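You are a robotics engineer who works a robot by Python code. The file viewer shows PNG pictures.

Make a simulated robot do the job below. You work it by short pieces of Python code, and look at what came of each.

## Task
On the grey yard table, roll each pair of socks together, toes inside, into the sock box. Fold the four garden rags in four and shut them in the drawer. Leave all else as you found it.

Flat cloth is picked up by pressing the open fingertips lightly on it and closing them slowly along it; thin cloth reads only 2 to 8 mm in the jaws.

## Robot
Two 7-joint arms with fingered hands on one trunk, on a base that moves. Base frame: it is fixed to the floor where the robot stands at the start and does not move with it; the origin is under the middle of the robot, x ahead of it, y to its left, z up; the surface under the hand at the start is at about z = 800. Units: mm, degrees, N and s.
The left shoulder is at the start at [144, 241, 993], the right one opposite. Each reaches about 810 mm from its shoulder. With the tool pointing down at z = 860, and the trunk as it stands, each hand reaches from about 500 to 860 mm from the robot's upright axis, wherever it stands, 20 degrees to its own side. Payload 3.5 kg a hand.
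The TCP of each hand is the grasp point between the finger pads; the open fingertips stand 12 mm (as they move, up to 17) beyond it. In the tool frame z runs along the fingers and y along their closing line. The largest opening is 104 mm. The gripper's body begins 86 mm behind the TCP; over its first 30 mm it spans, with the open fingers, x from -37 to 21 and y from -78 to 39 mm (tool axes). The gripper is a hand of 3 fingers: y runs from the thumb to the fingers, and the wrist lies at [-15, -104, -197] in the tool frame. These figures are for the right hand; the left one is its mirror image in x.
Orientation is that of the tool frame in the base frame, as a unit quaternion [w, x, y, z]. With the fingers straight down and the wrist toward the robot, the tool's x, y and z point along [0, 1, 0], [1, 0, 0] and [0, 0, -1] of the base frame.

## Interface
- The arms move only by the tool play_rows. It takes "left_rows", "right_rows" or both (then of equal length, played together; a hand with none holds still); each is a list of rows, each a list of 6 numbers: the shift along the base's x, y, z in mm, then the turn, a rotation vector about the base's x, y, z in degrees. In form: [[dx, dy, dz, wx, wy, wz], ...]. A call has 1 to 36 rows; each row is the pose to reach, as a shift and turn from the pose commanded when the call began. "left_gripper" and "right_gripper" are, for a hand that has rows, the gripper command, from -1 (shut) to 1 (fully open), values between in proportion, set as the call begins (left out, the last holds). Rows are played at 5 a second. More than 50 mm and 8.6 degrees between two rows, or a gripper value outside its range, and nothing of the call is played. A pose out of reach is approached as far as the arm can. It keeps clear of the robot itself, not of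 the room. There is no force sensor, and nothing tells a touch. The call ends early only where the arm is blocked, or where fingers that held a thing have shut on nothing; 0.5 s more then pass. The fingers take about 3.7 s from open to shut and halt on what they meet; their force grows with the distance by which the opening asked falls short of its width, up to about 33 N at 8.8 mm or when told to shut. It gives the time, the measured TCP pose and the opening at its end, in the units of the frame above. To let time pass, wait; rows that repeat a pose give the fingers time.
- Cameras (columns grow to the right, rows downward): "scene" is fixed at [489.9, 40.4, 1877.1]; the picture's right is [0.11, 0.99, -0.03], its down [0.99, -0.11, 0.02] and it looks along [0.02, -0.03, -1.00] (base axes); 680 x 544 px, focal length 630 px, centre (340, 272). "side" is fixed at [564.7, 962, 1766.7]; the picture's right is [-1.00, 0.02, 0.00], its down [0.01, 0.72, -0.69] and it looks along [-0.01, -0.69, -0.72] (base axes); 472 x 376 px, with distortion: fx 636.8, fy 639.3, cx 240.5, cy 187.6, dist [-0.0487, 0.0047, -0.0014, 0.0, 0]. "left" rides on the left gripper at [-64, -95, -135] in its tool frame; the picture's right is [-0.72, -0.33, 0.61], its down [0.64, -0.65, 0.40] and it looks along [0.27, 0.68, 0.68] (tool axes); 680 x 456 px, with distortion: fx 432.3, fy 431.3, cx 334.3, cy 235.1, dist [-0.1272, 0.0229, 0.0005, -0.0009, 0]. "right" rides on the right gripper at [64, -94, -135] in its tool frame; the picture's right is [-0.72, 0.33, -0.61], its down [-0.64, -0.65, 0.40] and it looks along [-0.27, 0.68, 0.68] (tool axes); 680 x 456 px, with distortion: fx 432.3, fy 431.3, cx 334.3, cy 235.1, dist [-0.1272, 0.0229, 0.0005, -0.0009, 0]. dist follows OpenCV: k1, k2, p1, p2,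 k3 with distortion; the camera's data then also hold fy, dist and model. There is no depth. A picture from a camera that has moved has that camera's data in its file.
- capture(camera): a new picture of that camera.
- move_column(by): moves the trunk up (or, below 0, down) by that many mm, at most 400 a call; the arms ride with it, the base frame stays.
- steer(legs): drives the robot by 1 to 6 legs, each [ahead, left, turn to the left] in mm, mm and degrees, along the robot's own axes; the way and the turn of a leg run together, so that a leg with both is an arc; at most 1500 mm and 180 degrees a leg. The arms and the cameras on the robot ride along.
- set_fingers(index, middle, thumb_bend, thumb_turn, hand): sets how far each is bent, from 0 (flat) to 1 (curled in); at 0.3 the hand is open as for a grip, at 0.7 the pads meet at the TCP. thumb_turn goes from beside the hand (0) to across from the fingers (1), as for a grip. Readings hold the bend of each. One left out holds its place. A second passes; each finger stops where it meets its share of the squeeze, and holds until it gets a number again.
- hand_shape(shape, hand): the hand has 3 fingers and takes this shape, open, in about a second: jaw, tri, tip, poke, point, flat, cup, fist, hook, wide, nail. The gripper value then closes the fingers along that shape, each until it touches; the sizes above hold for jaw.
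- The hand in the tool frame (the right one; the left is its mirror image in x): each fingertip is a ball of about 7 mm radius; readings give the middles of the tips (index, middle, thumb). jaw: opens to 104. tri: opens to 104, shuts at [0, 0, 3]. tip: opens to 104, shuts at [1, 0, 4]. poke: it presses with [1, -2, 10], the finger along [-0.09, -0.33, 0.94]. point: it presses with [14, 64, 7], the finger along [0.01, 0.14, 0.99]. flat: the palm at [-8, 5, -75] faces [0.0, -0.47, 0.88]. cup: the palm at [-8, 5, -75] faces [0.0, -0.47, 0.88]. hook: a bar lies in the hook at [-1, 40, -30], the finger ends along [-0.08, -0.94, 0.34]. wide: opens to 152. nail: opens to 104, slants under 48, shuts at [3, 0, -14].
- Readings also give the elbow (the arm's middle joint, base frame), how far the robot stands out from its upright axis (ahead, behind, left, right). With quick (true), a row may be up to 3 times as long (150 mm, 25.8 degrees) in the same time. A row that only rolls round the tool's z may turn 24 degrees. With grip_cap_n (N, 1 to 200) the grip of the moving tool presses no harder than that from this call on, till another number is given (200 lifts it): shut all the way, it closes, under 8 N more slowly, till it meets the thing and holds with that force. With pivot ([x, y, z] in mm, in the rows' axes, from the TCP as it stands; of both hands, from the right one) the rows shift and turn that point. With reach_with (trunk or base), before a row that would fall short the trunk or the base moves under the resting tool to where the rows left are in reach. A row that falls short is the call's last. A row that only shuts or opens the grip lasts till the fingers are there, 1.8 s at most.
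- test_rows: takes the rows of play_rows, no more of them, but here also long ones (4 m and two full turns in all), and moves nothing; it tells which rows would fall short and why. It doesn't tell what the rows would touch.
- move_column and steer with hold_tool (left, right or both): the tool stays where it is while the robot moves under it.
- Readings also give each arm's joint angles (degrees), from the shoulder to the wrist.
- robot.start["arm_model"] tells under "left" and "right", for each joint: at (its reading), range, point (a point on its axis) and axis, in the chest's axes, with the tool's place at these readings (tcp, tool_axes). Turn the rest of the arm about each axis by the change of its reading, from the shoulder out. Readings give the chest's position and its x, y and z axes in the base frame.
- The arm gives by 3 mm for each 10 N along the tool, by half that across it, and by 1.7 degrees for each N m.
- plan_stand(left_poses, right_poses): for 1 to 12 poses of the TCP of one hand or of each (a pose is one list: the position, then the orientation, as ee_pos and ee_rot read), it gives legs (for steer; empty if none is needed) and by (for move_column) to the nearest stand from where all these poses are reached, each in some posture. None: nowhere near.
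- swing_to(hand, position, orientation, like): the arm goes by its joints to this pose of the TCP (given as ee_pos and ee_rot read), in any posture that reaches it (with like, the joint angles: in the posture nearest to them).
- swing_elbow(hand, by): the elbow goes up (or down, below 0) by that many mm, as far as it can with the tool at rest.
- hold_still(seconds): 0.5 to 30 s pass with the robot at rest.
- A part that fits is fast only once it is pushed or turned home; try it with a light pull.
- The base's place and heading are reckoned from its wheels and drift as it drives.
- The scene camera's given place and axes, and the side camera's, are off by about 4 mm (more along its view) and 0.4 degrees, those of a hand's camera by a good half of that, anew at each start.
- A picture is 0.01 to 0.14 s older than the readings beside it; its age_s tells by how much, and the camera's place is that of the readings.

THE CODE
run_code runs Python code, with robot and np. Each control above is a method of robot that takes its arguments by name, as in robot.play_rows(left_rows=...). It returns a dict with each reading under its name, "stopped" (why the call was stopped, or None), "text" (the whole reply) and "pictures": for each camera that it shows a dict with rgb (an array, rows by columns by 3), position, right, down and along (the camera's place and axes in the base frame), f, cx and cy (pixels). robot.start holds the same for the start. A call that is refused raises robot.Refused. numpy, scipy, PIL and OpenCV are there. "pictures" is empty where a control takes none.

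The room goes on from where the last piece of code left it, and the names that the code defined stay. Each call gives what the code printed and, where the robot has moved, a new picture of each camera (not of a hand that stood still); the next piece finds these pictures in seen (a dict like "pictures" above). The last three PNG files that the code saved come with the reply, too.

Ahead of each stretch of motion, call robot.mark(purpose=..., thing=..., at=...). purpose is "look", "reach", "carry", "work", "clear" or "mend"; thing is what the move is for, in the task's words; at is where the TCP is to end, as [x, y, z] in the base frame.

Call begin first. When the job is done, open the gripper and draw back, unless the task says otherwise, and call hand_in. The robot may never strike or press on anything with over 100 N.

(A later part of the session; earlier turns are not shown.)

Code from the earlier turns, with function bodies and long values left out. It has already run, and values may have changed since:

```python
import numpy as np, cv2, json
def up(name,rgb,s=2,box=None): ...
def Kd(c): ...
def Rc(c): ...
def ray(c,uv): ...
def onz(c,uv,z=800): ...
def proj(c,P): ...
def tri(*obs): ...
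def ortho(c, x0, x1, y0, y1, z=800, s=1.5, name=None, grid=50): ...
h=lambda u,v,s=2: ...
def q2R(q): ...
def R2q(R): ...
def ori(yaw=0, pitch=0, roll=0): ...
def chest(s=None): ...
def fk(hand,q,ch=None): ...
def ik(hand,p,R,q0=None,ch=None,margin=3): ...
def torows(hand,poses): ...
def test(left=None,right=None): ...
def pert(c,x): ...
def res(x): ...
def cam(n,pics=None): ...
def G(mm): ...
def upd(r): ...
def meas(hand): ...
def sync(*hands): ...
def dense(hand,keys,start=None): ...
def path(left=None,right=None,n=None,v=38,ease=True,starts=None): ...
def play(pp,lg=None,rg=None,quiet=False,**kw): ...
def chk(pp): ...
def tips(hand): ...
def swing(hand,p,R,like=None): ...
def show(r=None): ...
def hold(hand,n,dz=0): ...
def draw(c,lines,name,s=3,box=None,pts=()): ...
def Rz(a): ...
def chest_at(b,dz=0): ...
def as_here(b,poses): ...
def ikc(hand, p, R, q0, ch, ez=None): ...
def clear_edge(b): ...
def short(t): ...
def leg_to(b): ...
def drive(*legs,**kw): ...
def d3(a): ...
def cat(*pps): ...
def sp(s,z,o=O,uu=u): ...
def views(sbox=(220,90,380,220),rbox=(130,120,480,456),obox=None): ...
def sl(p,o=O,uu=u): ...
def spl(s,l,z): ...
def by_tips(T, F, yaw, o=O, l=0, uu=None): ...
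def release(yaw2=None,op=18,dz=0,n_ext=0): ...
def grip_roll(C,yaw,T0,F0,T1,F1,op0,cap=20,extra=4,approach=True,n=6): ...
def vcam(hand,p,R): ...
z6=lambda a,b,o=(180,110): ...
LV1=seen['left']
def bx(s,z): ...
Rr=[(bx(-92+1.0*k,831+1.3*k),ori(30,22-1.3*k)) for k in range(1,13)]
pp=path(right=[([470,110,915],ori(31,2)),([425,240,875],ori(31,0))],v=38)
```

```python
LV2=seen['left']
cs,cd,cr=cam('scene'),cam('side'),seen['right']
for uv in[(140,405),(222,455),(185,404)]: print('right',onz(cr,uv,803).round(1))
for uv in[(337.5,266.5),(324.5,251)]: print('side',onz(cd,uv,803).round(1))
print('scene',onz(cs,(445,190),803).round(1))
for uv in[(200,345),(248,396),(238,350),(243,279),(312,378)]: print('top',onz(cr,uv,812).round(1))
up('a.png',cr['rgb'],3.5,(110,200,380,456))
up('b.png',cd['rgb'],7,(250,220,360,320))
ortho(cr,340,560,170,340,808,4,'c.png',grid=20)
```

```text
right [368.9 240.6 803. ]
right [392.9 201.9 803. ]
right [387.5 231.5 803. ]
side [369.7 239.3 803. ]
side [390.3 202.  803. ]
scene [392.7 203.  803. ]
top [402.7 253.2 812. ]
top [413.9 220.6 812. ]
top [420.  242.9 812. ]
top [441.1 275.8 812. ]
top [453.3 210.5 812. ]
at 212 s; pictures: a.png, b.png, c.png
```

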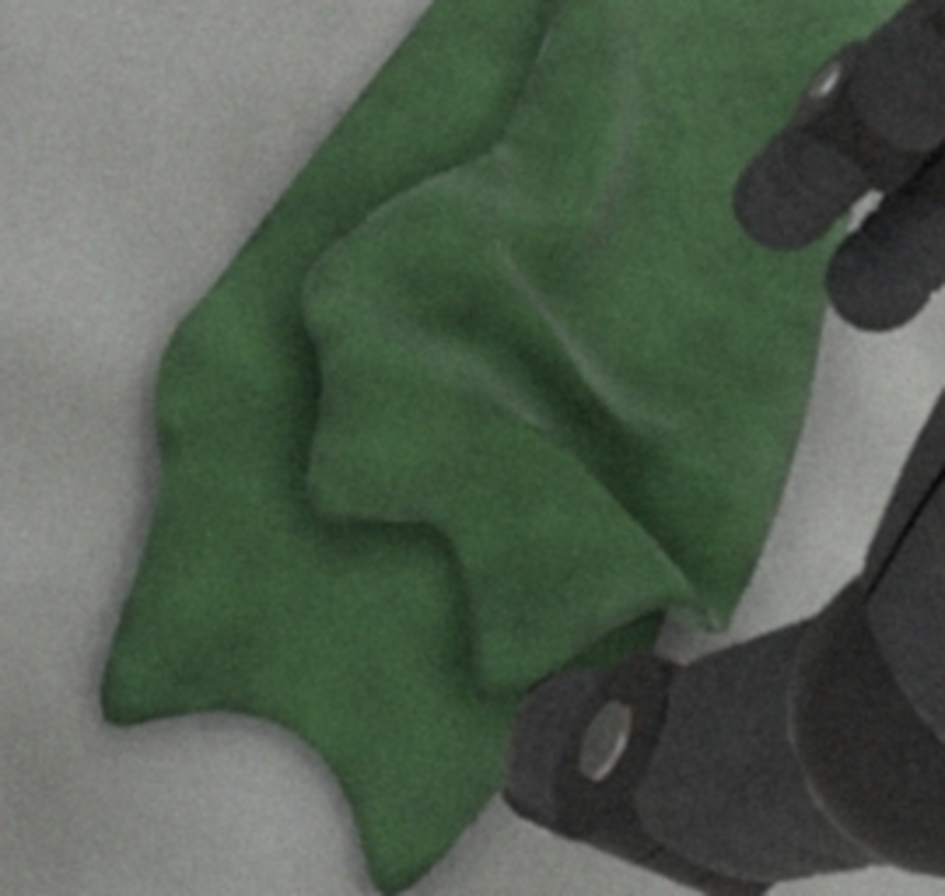

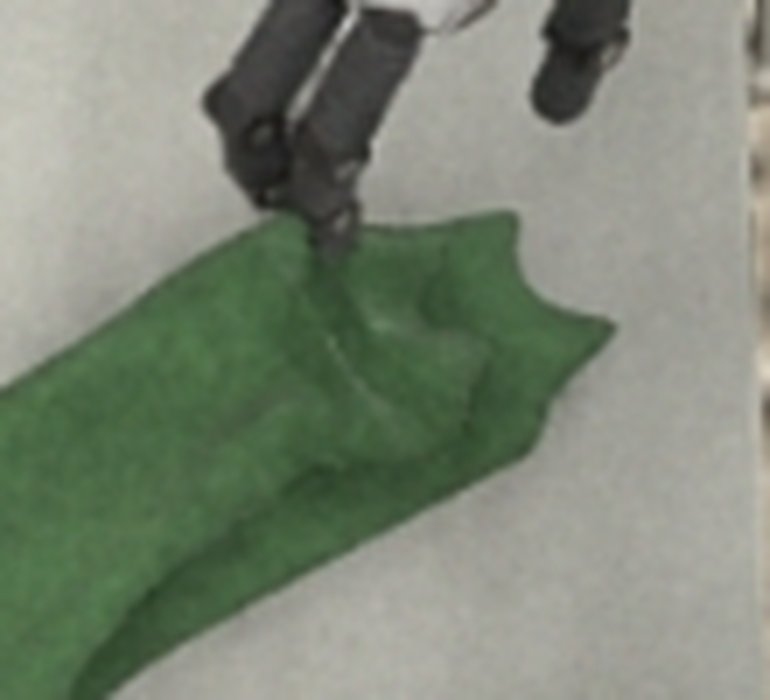

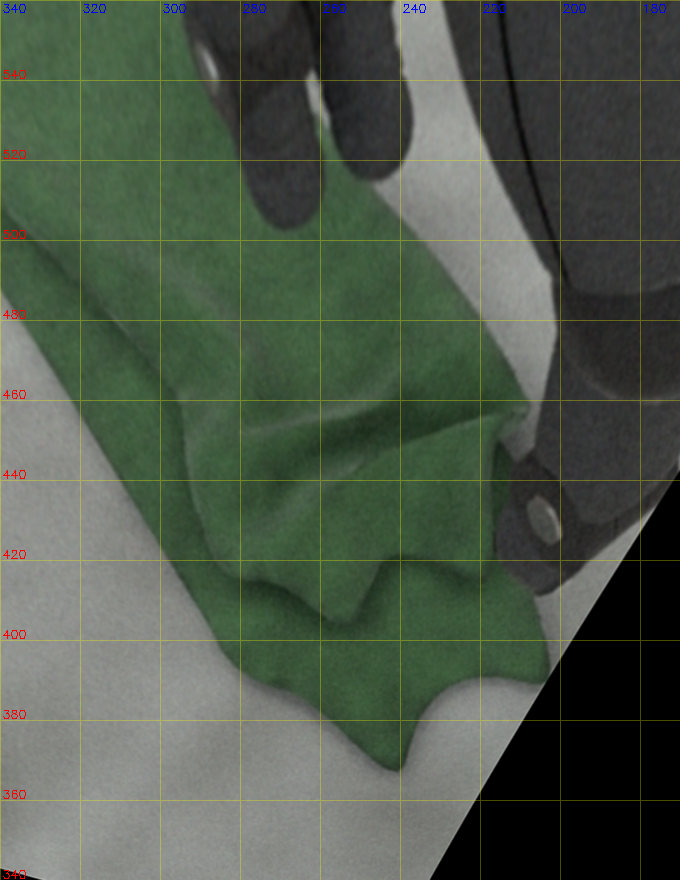

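```python
OG=np.array([381,221.3,0]);ug=d3(32);ng=np.array([-ug[1],ug[0],0])
def gp(s,z,l=0): return OG+ug*s+ng*l+[0,0,z]
def slg(p): return sl(p,OG,ug)
T0,F0,T1,F1=map(np.array,((19,807.8),(69,812.8),(52,807.6),(68,811.6)))
pp=path(right=[by_tips(T0+[0,25],F0+[0,25],32,o=OG,l=1),by_tips(T0,F0,32,o=OG,l=1)],n=7)
N=6
cl=[by_tips(T0+(T1-T0)*k/N,F0+(F1-F0)*k/N,32,o=OG,l=1) for k in range(1,N+1)];cl+=[cl[-1]]*3
if chk(cat(pp,{'right':cl})):
    r=play(pp,rg=35);print([slg(t) for t in tips('right')])
views(sbox=(220,200,380,330))
```

```text
t=213.9 stop=None base=[83.0, 620.6, -4.6] chest=[204.0, 612.2, 1003.7]
 left p=[ 625.1 1034.7 1060.4] err=[-0.3  0.5  0.4] aerr=0.0 open=35.8 q=[131, 79, -62, 107, 77, -102, 37] elb=[337.0, 1135.0, 1039.0]
 right p=[417.5 245.4 815. ] err=[0.  0.1 1.2] aerr=0.3 open=35.3 q=[95, 122, -79, 144, 108, -42, -22] elb=[50.0, 113.0, 1038.0]
[array([ 68.3,   7.2, 813.5]), array([ 68.6, -10.2, 813.5]), array([ 18.9,   1.4, 808.6])]
at 214 s; pictures: scene, right, side, a.png, b.png
```

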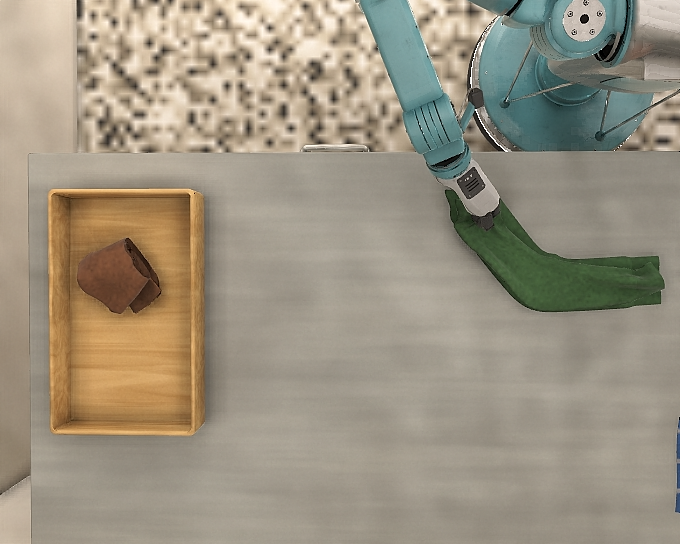

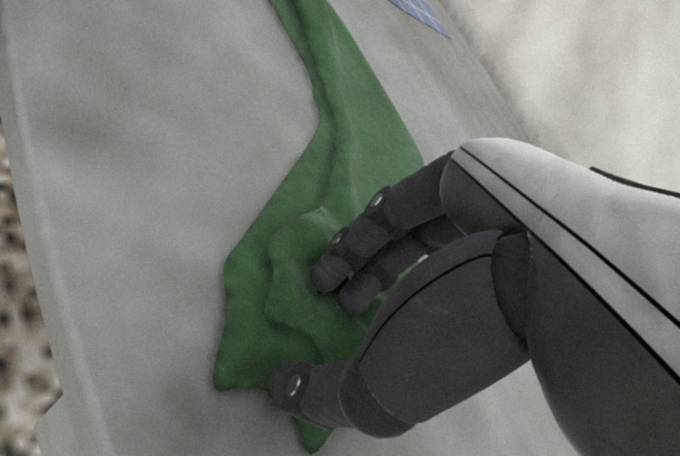

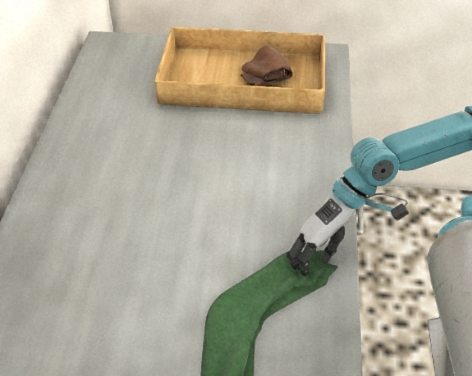

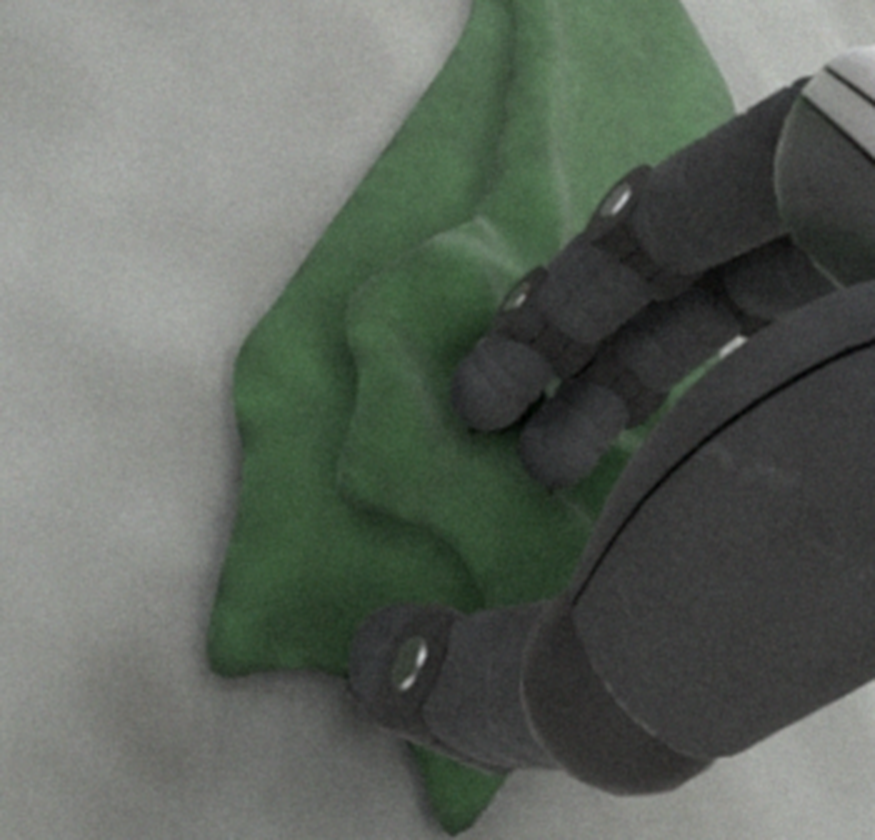

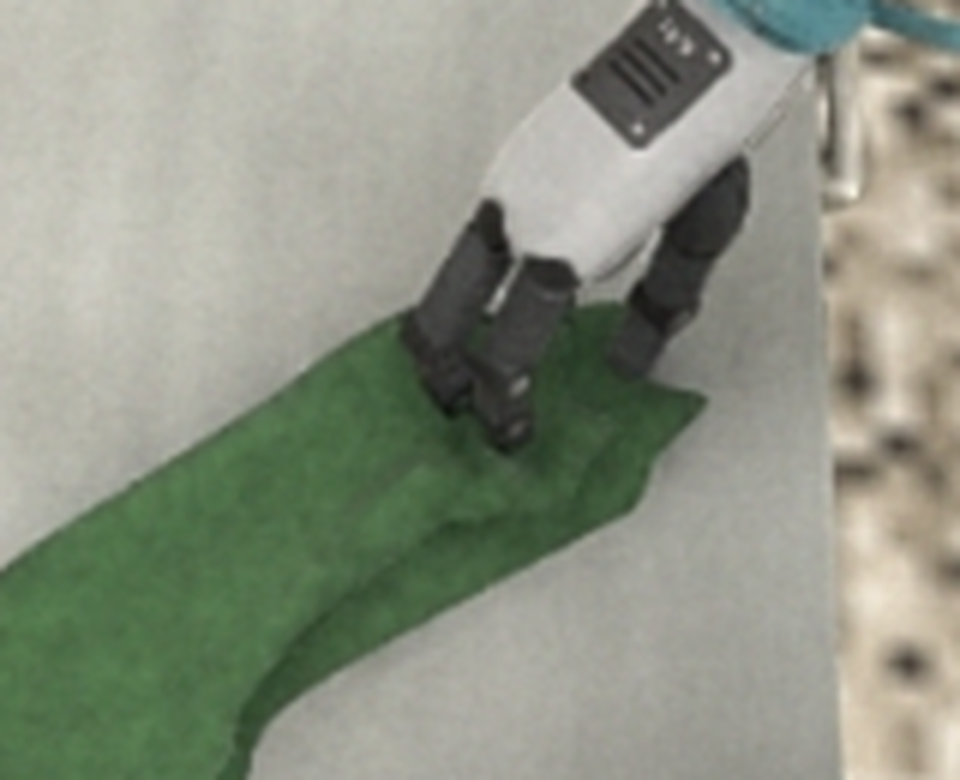

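```python
r=play({'right':cl},rg=0,grip_cap_n=20);print([slg(t) for t in tips('right')])
robot.mark(purpose='work',thing='roll the green socks',at=list(gp(160,830)))
pp=path(right=[(gp(63,830,1),ori(32,6)),(gp(80,850,1),ori(32,-12))],n=6)
if chk(pp): r=play(pp)
views(sbox=(220,200,380,330))
```

```text
t=216.2 stop=None base=[83.0, 620.6, -4.6] chest=[203.8, 612.3, 1003.6]
 left p=[ 625.  1034.8 1060.2] err=[-0.4  0.6  0.2] aerr=0.0 open=35.8 q=[131, 79, -62, 107, 77, -102, 37] elb=[338.0, 1135.0, 1039.0]
 right p=[430.5 254.3 816.3] err=[-0.1  0.8  3.3] aerr=0.1 open=0.0 q=[98, 124, -87, 144, 112, -33, -31] elb=[40.0, 117.0, 1027.0]
[array([ 63. ,   8.2, 813.5]), array([ 62.5, -11.4, 812.4]), array([ 50.1,   2. , 809.7])]
t=218.4 stop=None base=[83.0, 620.6, -4.6] chest=[204.3, 612.0, 1003.5]
 left p=[ 625.4 1034.5 1060.2] err=[0.  0.3 0.2] aerr=0.0 open=35.8 q=[131, 79, -62, 107, 77, -102, 37] elb=[338.0, 1135.0, 1039.0]
 right p=[448.4 265.3 849.5] err=[ 0.1  0.8 -0.5] aerr=0.1 open=0.0 q=[88, 97, -53, 138, 100, -73, 7] elb=[173.0, 70.0, 1017.0]
at 219 s; pictures: scene, right, side, a.png, b.png
```

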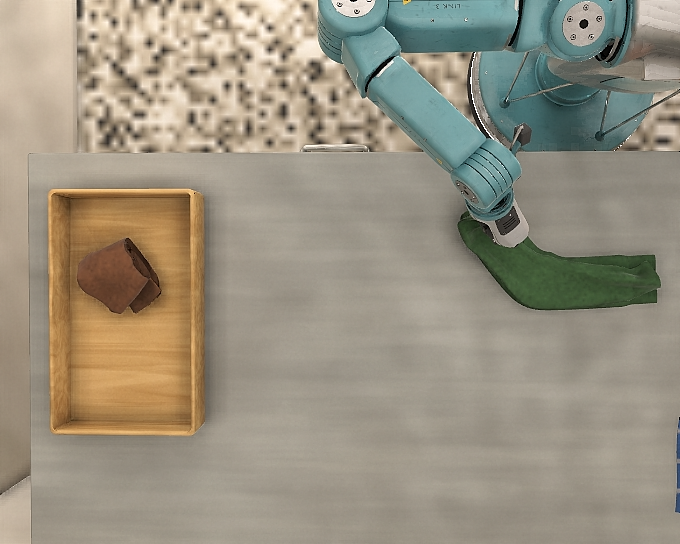

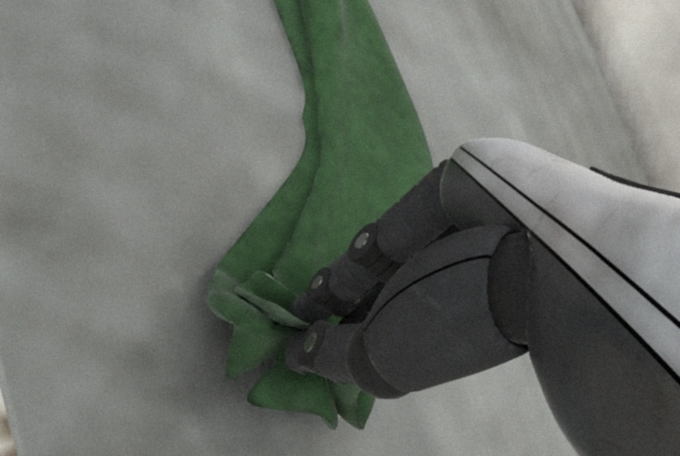

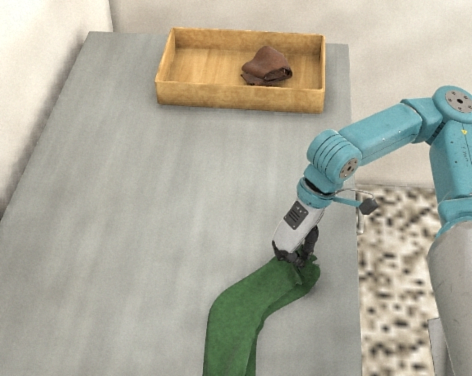

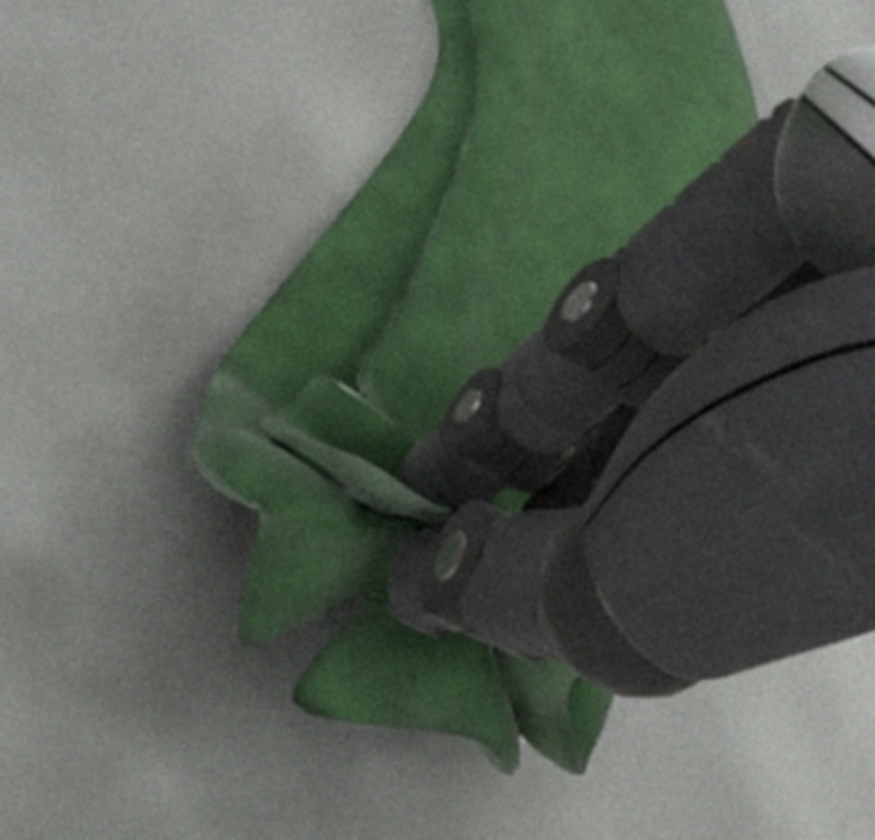

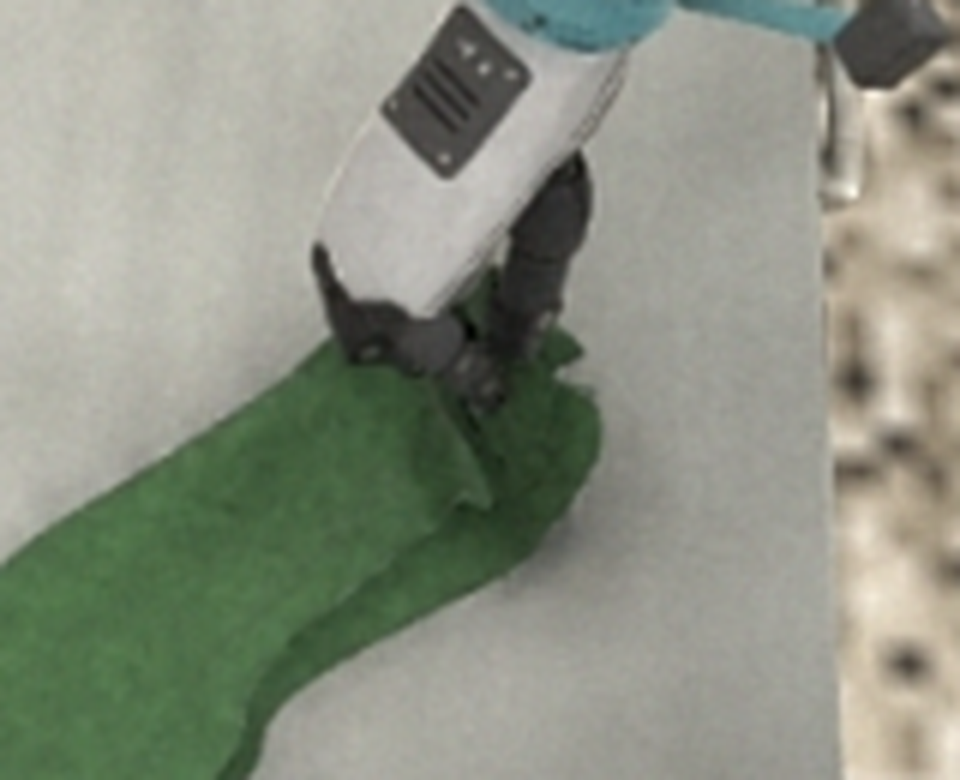

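```python
pp=path(right=[(gp(108,856,1),ori(32,-26)),(gp(140,848,1),ori(32,-38)),(gp(162,828,1),ori(32,-45))],v=24)
if chk(pp): r=play(pp)
views(sbox=(200,210,360,340),obox=(340,660,170,560))
```

```text
t=220.9 stop=None base=[83.0, 620.6, -4.6] chest=[204.6, 611.9, 1002.8]
 left p=[ 625.4 1034.4 1060.4] err=[0.  0.2 0.4] aerr=0.0 open=35.8 q=[131, 79, -62, 107, 77, -102, 37] elb=[338.0, 1135.0, 1038.0]
 right p=[517.9 308.5 827.3] err=[ 0.   0.5 -0.7] aerr=0.3 open=0.0 q=[107, 53, -78, 110, 94, -107, 20] elb=[389.9, 132.0, 992.0]
at 221 s; pictures: scene, right, side, a.png, b.png, c.png
```

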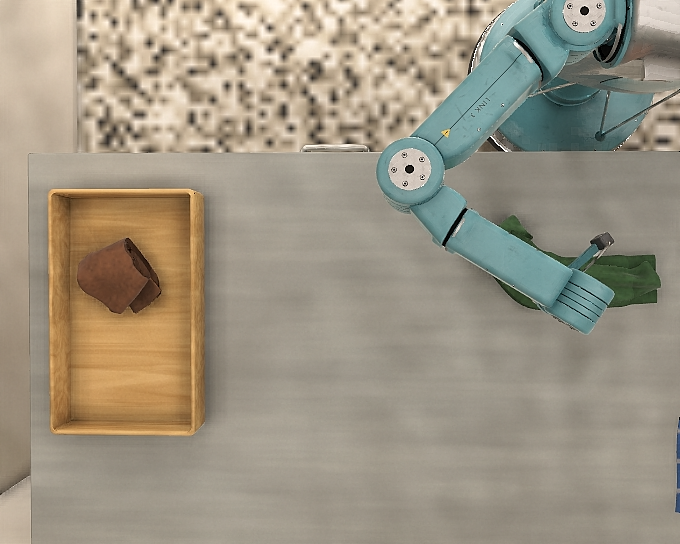

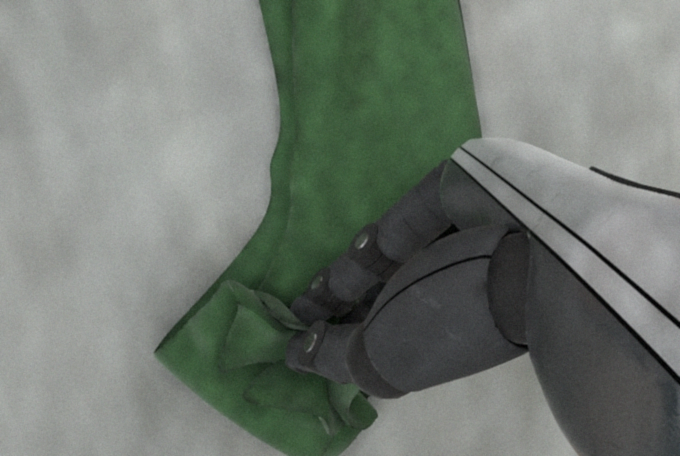

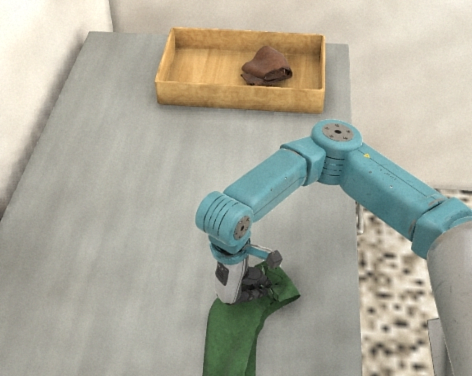

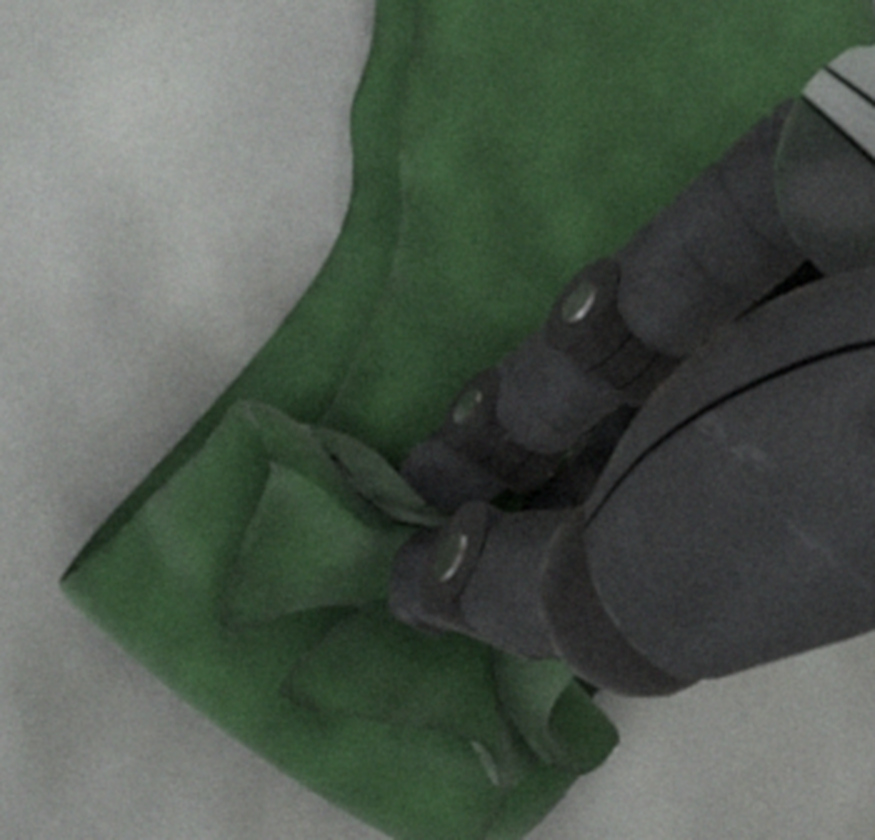

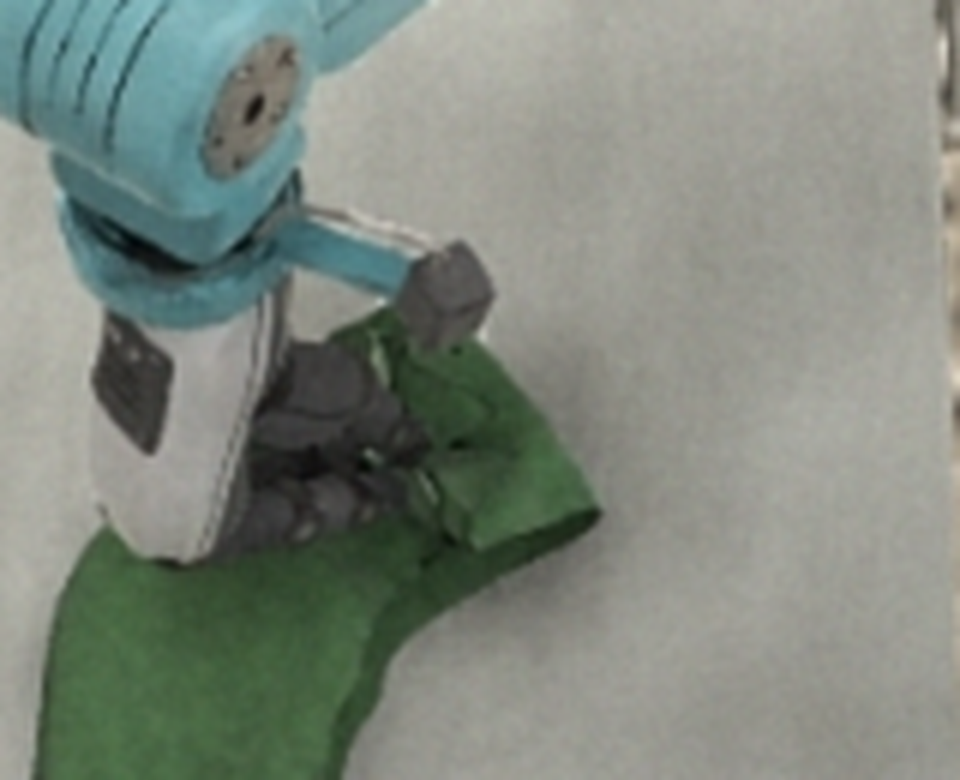

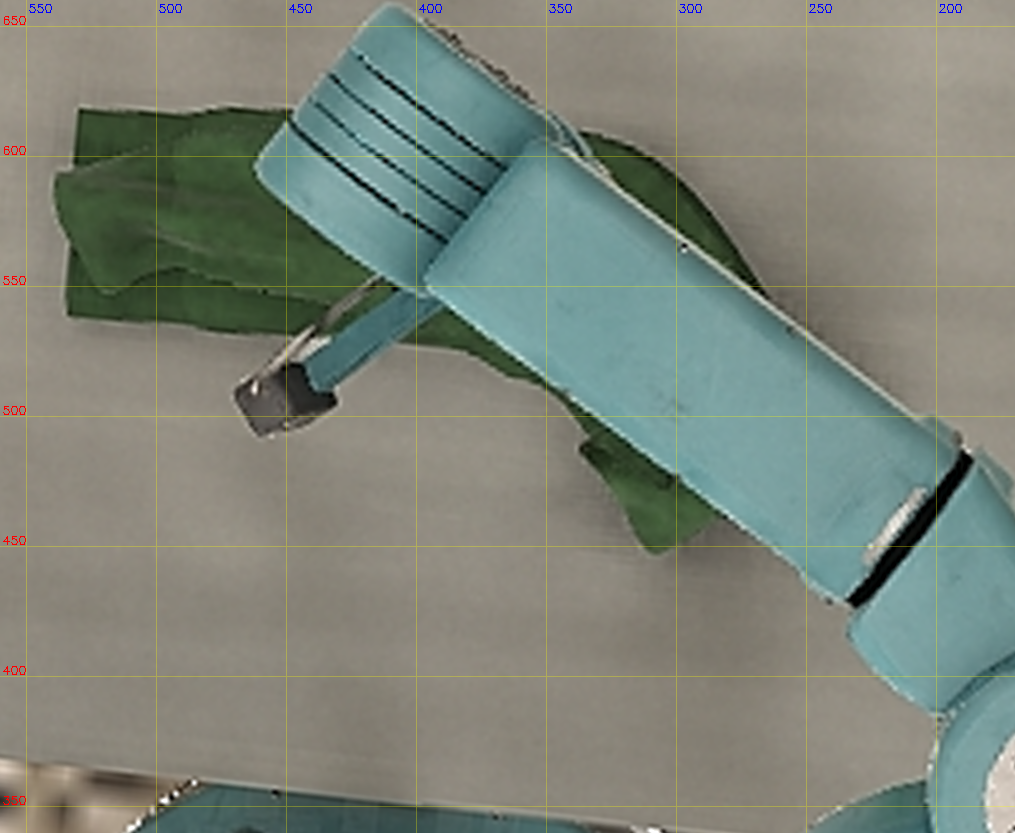

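```python
release(op=16,dz=0)
robot.mark(purpose='reach',thing='rolled end of the green socks',at=list(gp(130,820)))
pp=path(right=[(gp(200,852),ori(32,-12)),(gp(165,874),ori(32,4)),(gp(132,866),ori(32,14))],v=36)
if chk(pp): r=play(pp,rg=60)
views(sbox=(200,210,360,340),obox=(340,660,170,560))
```

```text
t=224.4 stop=None base=[83.0, 620.6, -4.6] chest=[203.9, 612.0, 1004.0]
 left p=[ 625.2 1034.6 1060.2] err=[-0.2  0.4  0.2] aerr=0.0 open=35.8 q=[131, 79, -62, 107, 77, -102, 37] elb=[337.0, 1135.0, 1039.0]
 right p=[492.6 292.3 865.3] err=[-0.3  1.1 -0.7] aerr=0.3 open=58.0 q=[100, 106, -73, 142, 98, -41, 0] elb=[122.0, 79.0, 1016.0]
at 224 s; pictures: scene, right, side, a.png, b.png, c.png
```

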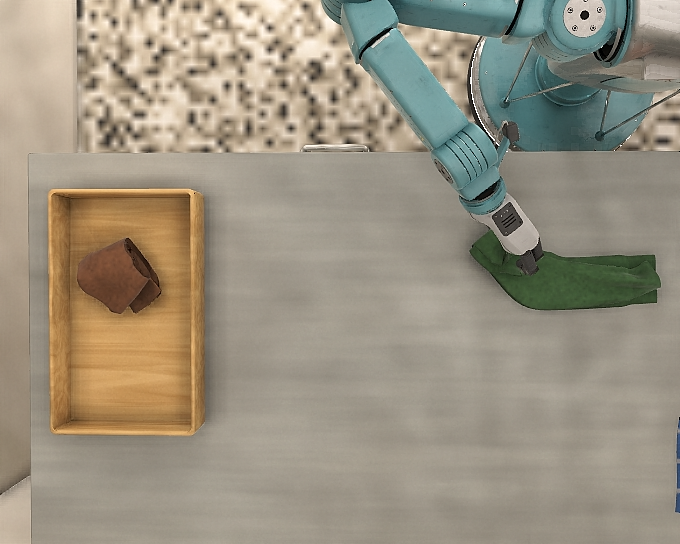

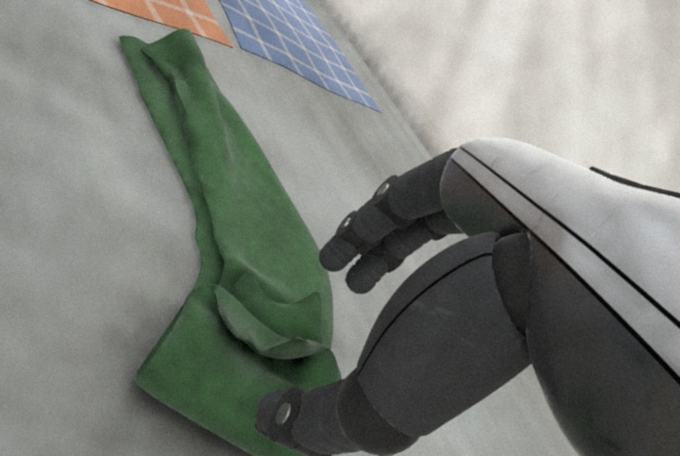

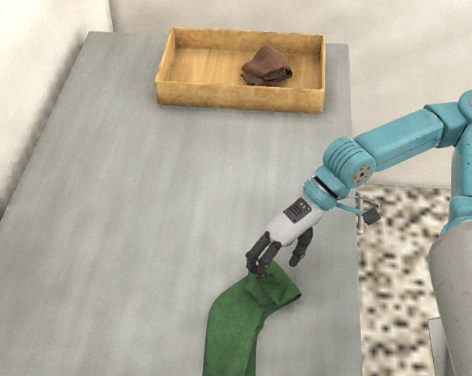

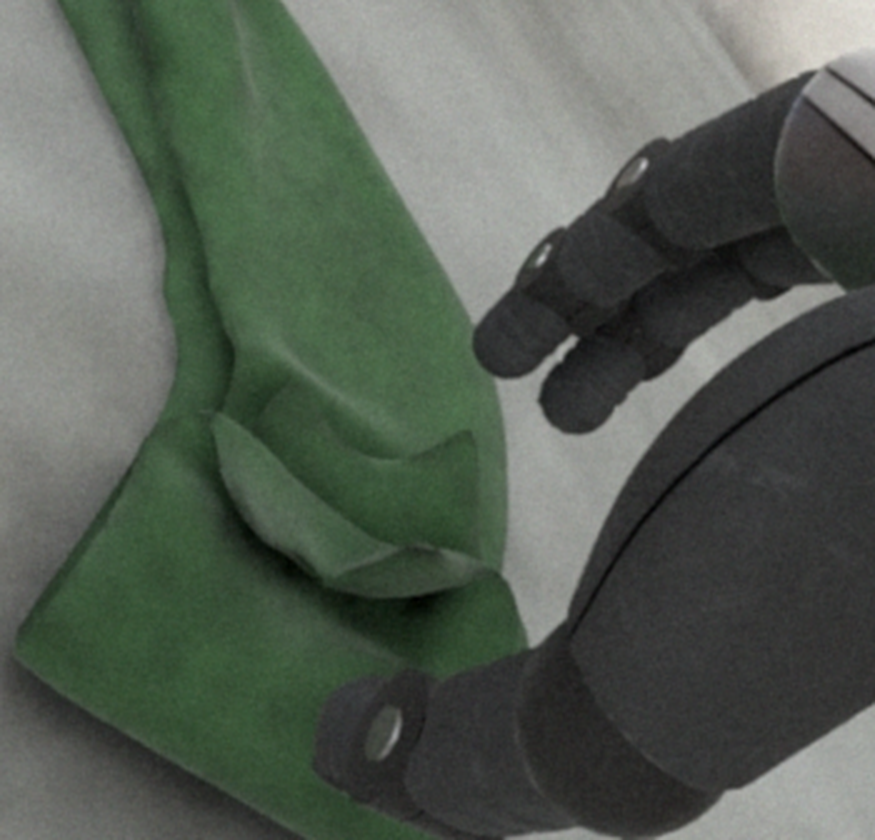

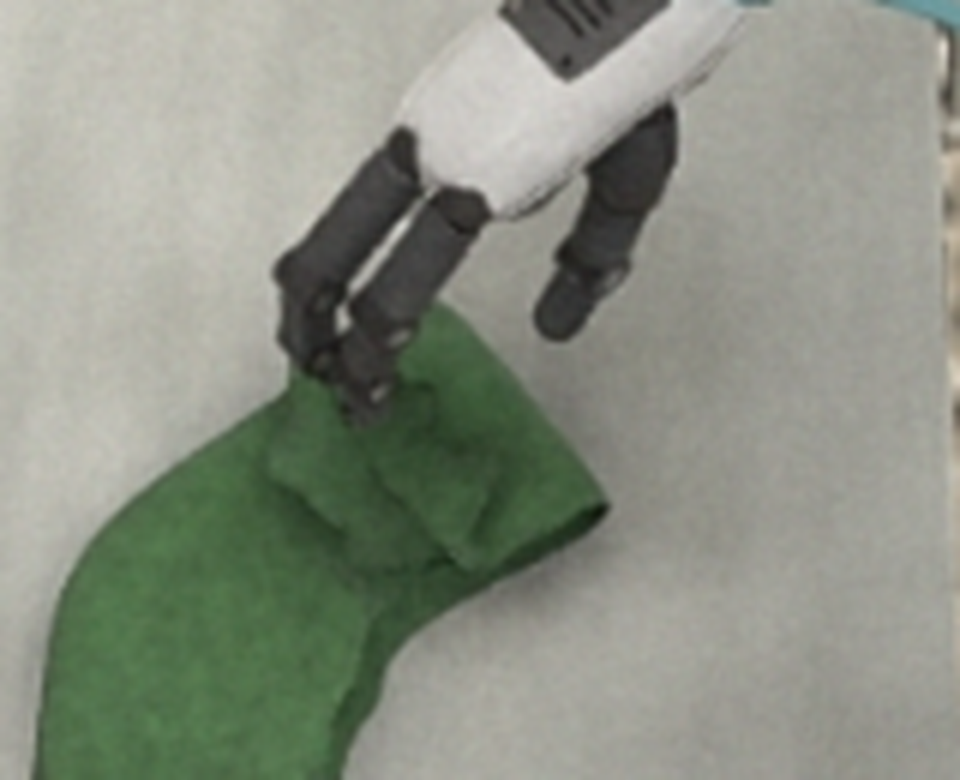

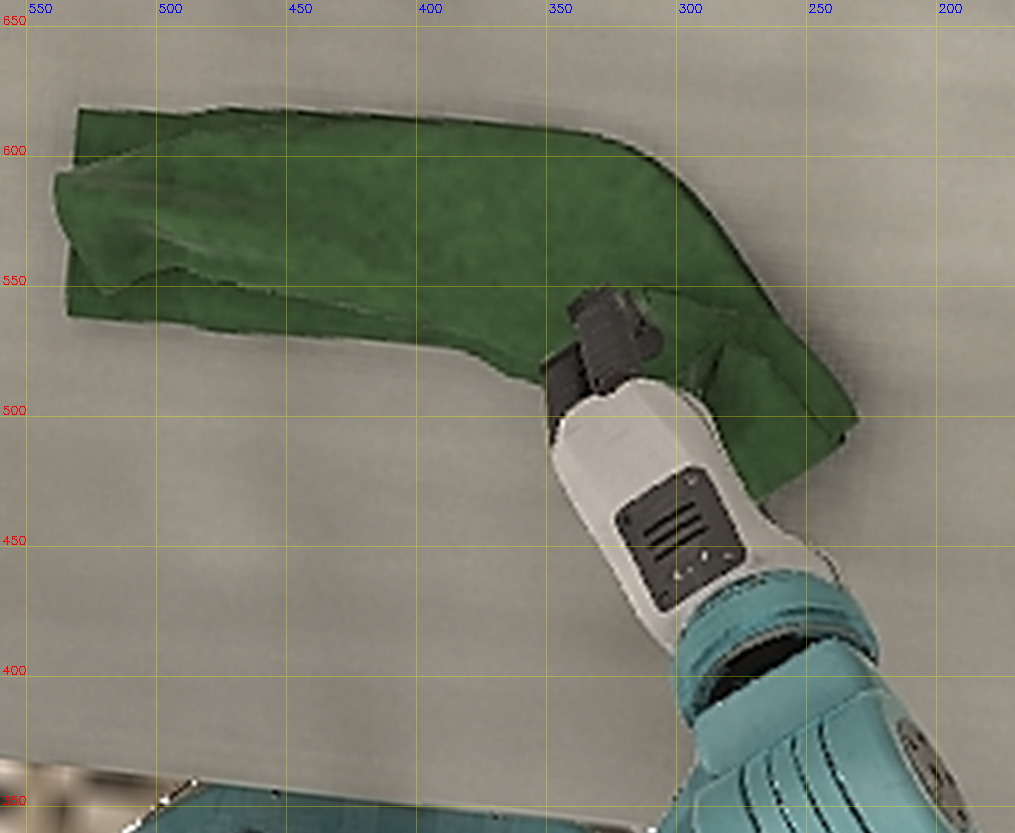

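```python
cs,cd,cr=cam('scene'),cam('side'),seen['right']
z6=lambda a,b,o:((a+.5)/6-.5+o[0],(b+.5)/6-.5+o[1]);o=(200,210)
for a,b in[((216,285),(495,462)),((262,353),(432,383))]:
    p,e=tri((cr,a),(cd,z6(*b,o)));print(slg(p),e)
print('back',slg(onz(cr,(136,380),815)),slg(onz(cd,z6(608,510,o),815)),slg(np.array([499,230,815])))
print('top toe',slg(onz(cd,z6(270,465,o),818)),slg(onz(cd,z6(350,565,o),818)))
print('crease',slg(onz(cd,z6(470,567,o),825)),slg(onz(cd,z6(372,470,o),825)))
```

```text
[133.7  33.9 847.1] [7.2, 7.2]
[129.3  -3.2 836.2] [9.2, 9.2]
back [ 95.   42.2 815. ] [101.3  40.8 815. ] [104.7 -55.2 815. ]
top toe [178.4 -25.9 818. ] [178.   16.6 818. ]
crease [151.7  40.  825. ] [156.5  -3.8 825. ]
at 224 s; pictures: none, as the robot has not moved
```

```python
for a in[(216,285),(262,353),(296,339),(322,347)]:
    for b in[(495,462),(432,383),(470,567),(450,440)]:
        p,e=tri((cr,a),(cd,z6(*b,o)))
        if e[0]<3: print(a,b,slg(p),e)
def avg(name,n=6):
    ims=[robot.capture(camera=name)['pictures'][name] for _ in range(n)]
    c=dict(ims[-1]);c['rgb']=np.mean([i['rgb'] for i in ims],0).astype('u1');return c
def enh(rgb,g=0.7):
    a=(rgb/255.)**g;return (np.clip(a*1.1,0,1)*255).astype('u1')
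up('a.png',enh(avg('right')['rgb']),5,(170,230,370,400))
up('b.png',enh(avg('side')['rgb']),12,(235,250,310,320))
```

```text
(216, 285) (470, 567) [151.2  37.7 823.6] [1.5, 1.5]
(262, 353) (450, 440) [132.2   2.4 827.9] [0.7, 0.7]
(296, 339) (432, 383) [133.9  -4.1 847.3] [2.8, 2.8]
at 224 s; pictures: a.png, b.png
```

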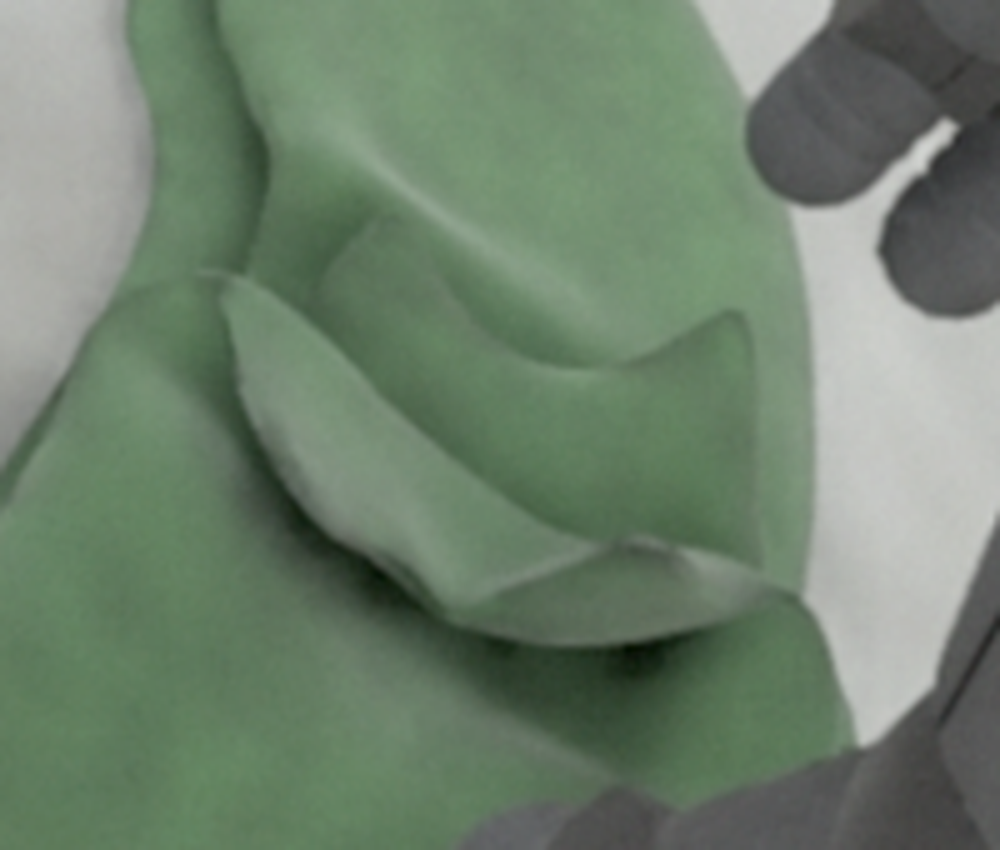

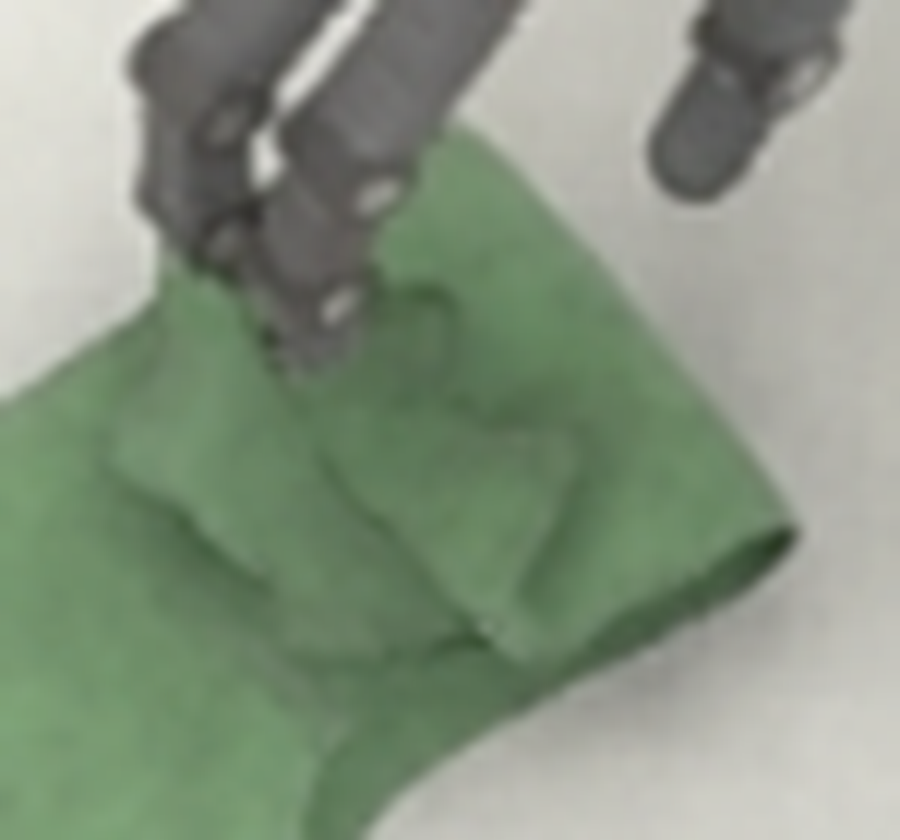

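```python
def by_F(F,pt,op,yaw,o,l=0):
    F=np.array(F,float);T=F-(op+15)*np.array([np.cos(np.radians(pt)),np.sin(np.radians(pt))]);return by_tips(T,F,yaw,o=o,l=l)
Fs=[((116,850),13),((116,829),12),((124,827),11.5),((133,829),12),((142,838),14),((153,843),15),((165,838),13),((173,823),9.5)]
keys=[by_F(F,pt,70,32,OG,l=-2) for F,pt in Fs]
pp=cat(path(right=keys[:2],n=6),{'right':keys[2:]})
if chk(pp): r=play(pp,rg=70);print([slg(t) for t in tips('right')])
views(sbox=(200,210,360,340))
```

```text
t=227.1 stop=None base=[83.1, 620.6, -4.6] chest=[204.9, 612.0, 1002.7]
 left p=[ 625.6 1034.5 1060.1] err=[0.2 0.3 0.1] aerr=0.0 open=35.8 q=[131, 79, -62, 107, 77, -102, 37] elb=[338.0, 1135.0, 1038.0]
 right p=[492.9 289.5 818.6] err=[ 0.2  0.7 -0.8] aerr=0.4 open=67.5 q=[95, 104, -77, 141, 90, -40, 2] elb=[139.0, 75.0, 1013.0]
[array([173.8,   4.9, 820.6]), array([173.1, -12. , 822. ]), array([ 89. ,  -1.6, 808.4])]
at 227 s; pictures: scene, right, side, a.png, b.png
```

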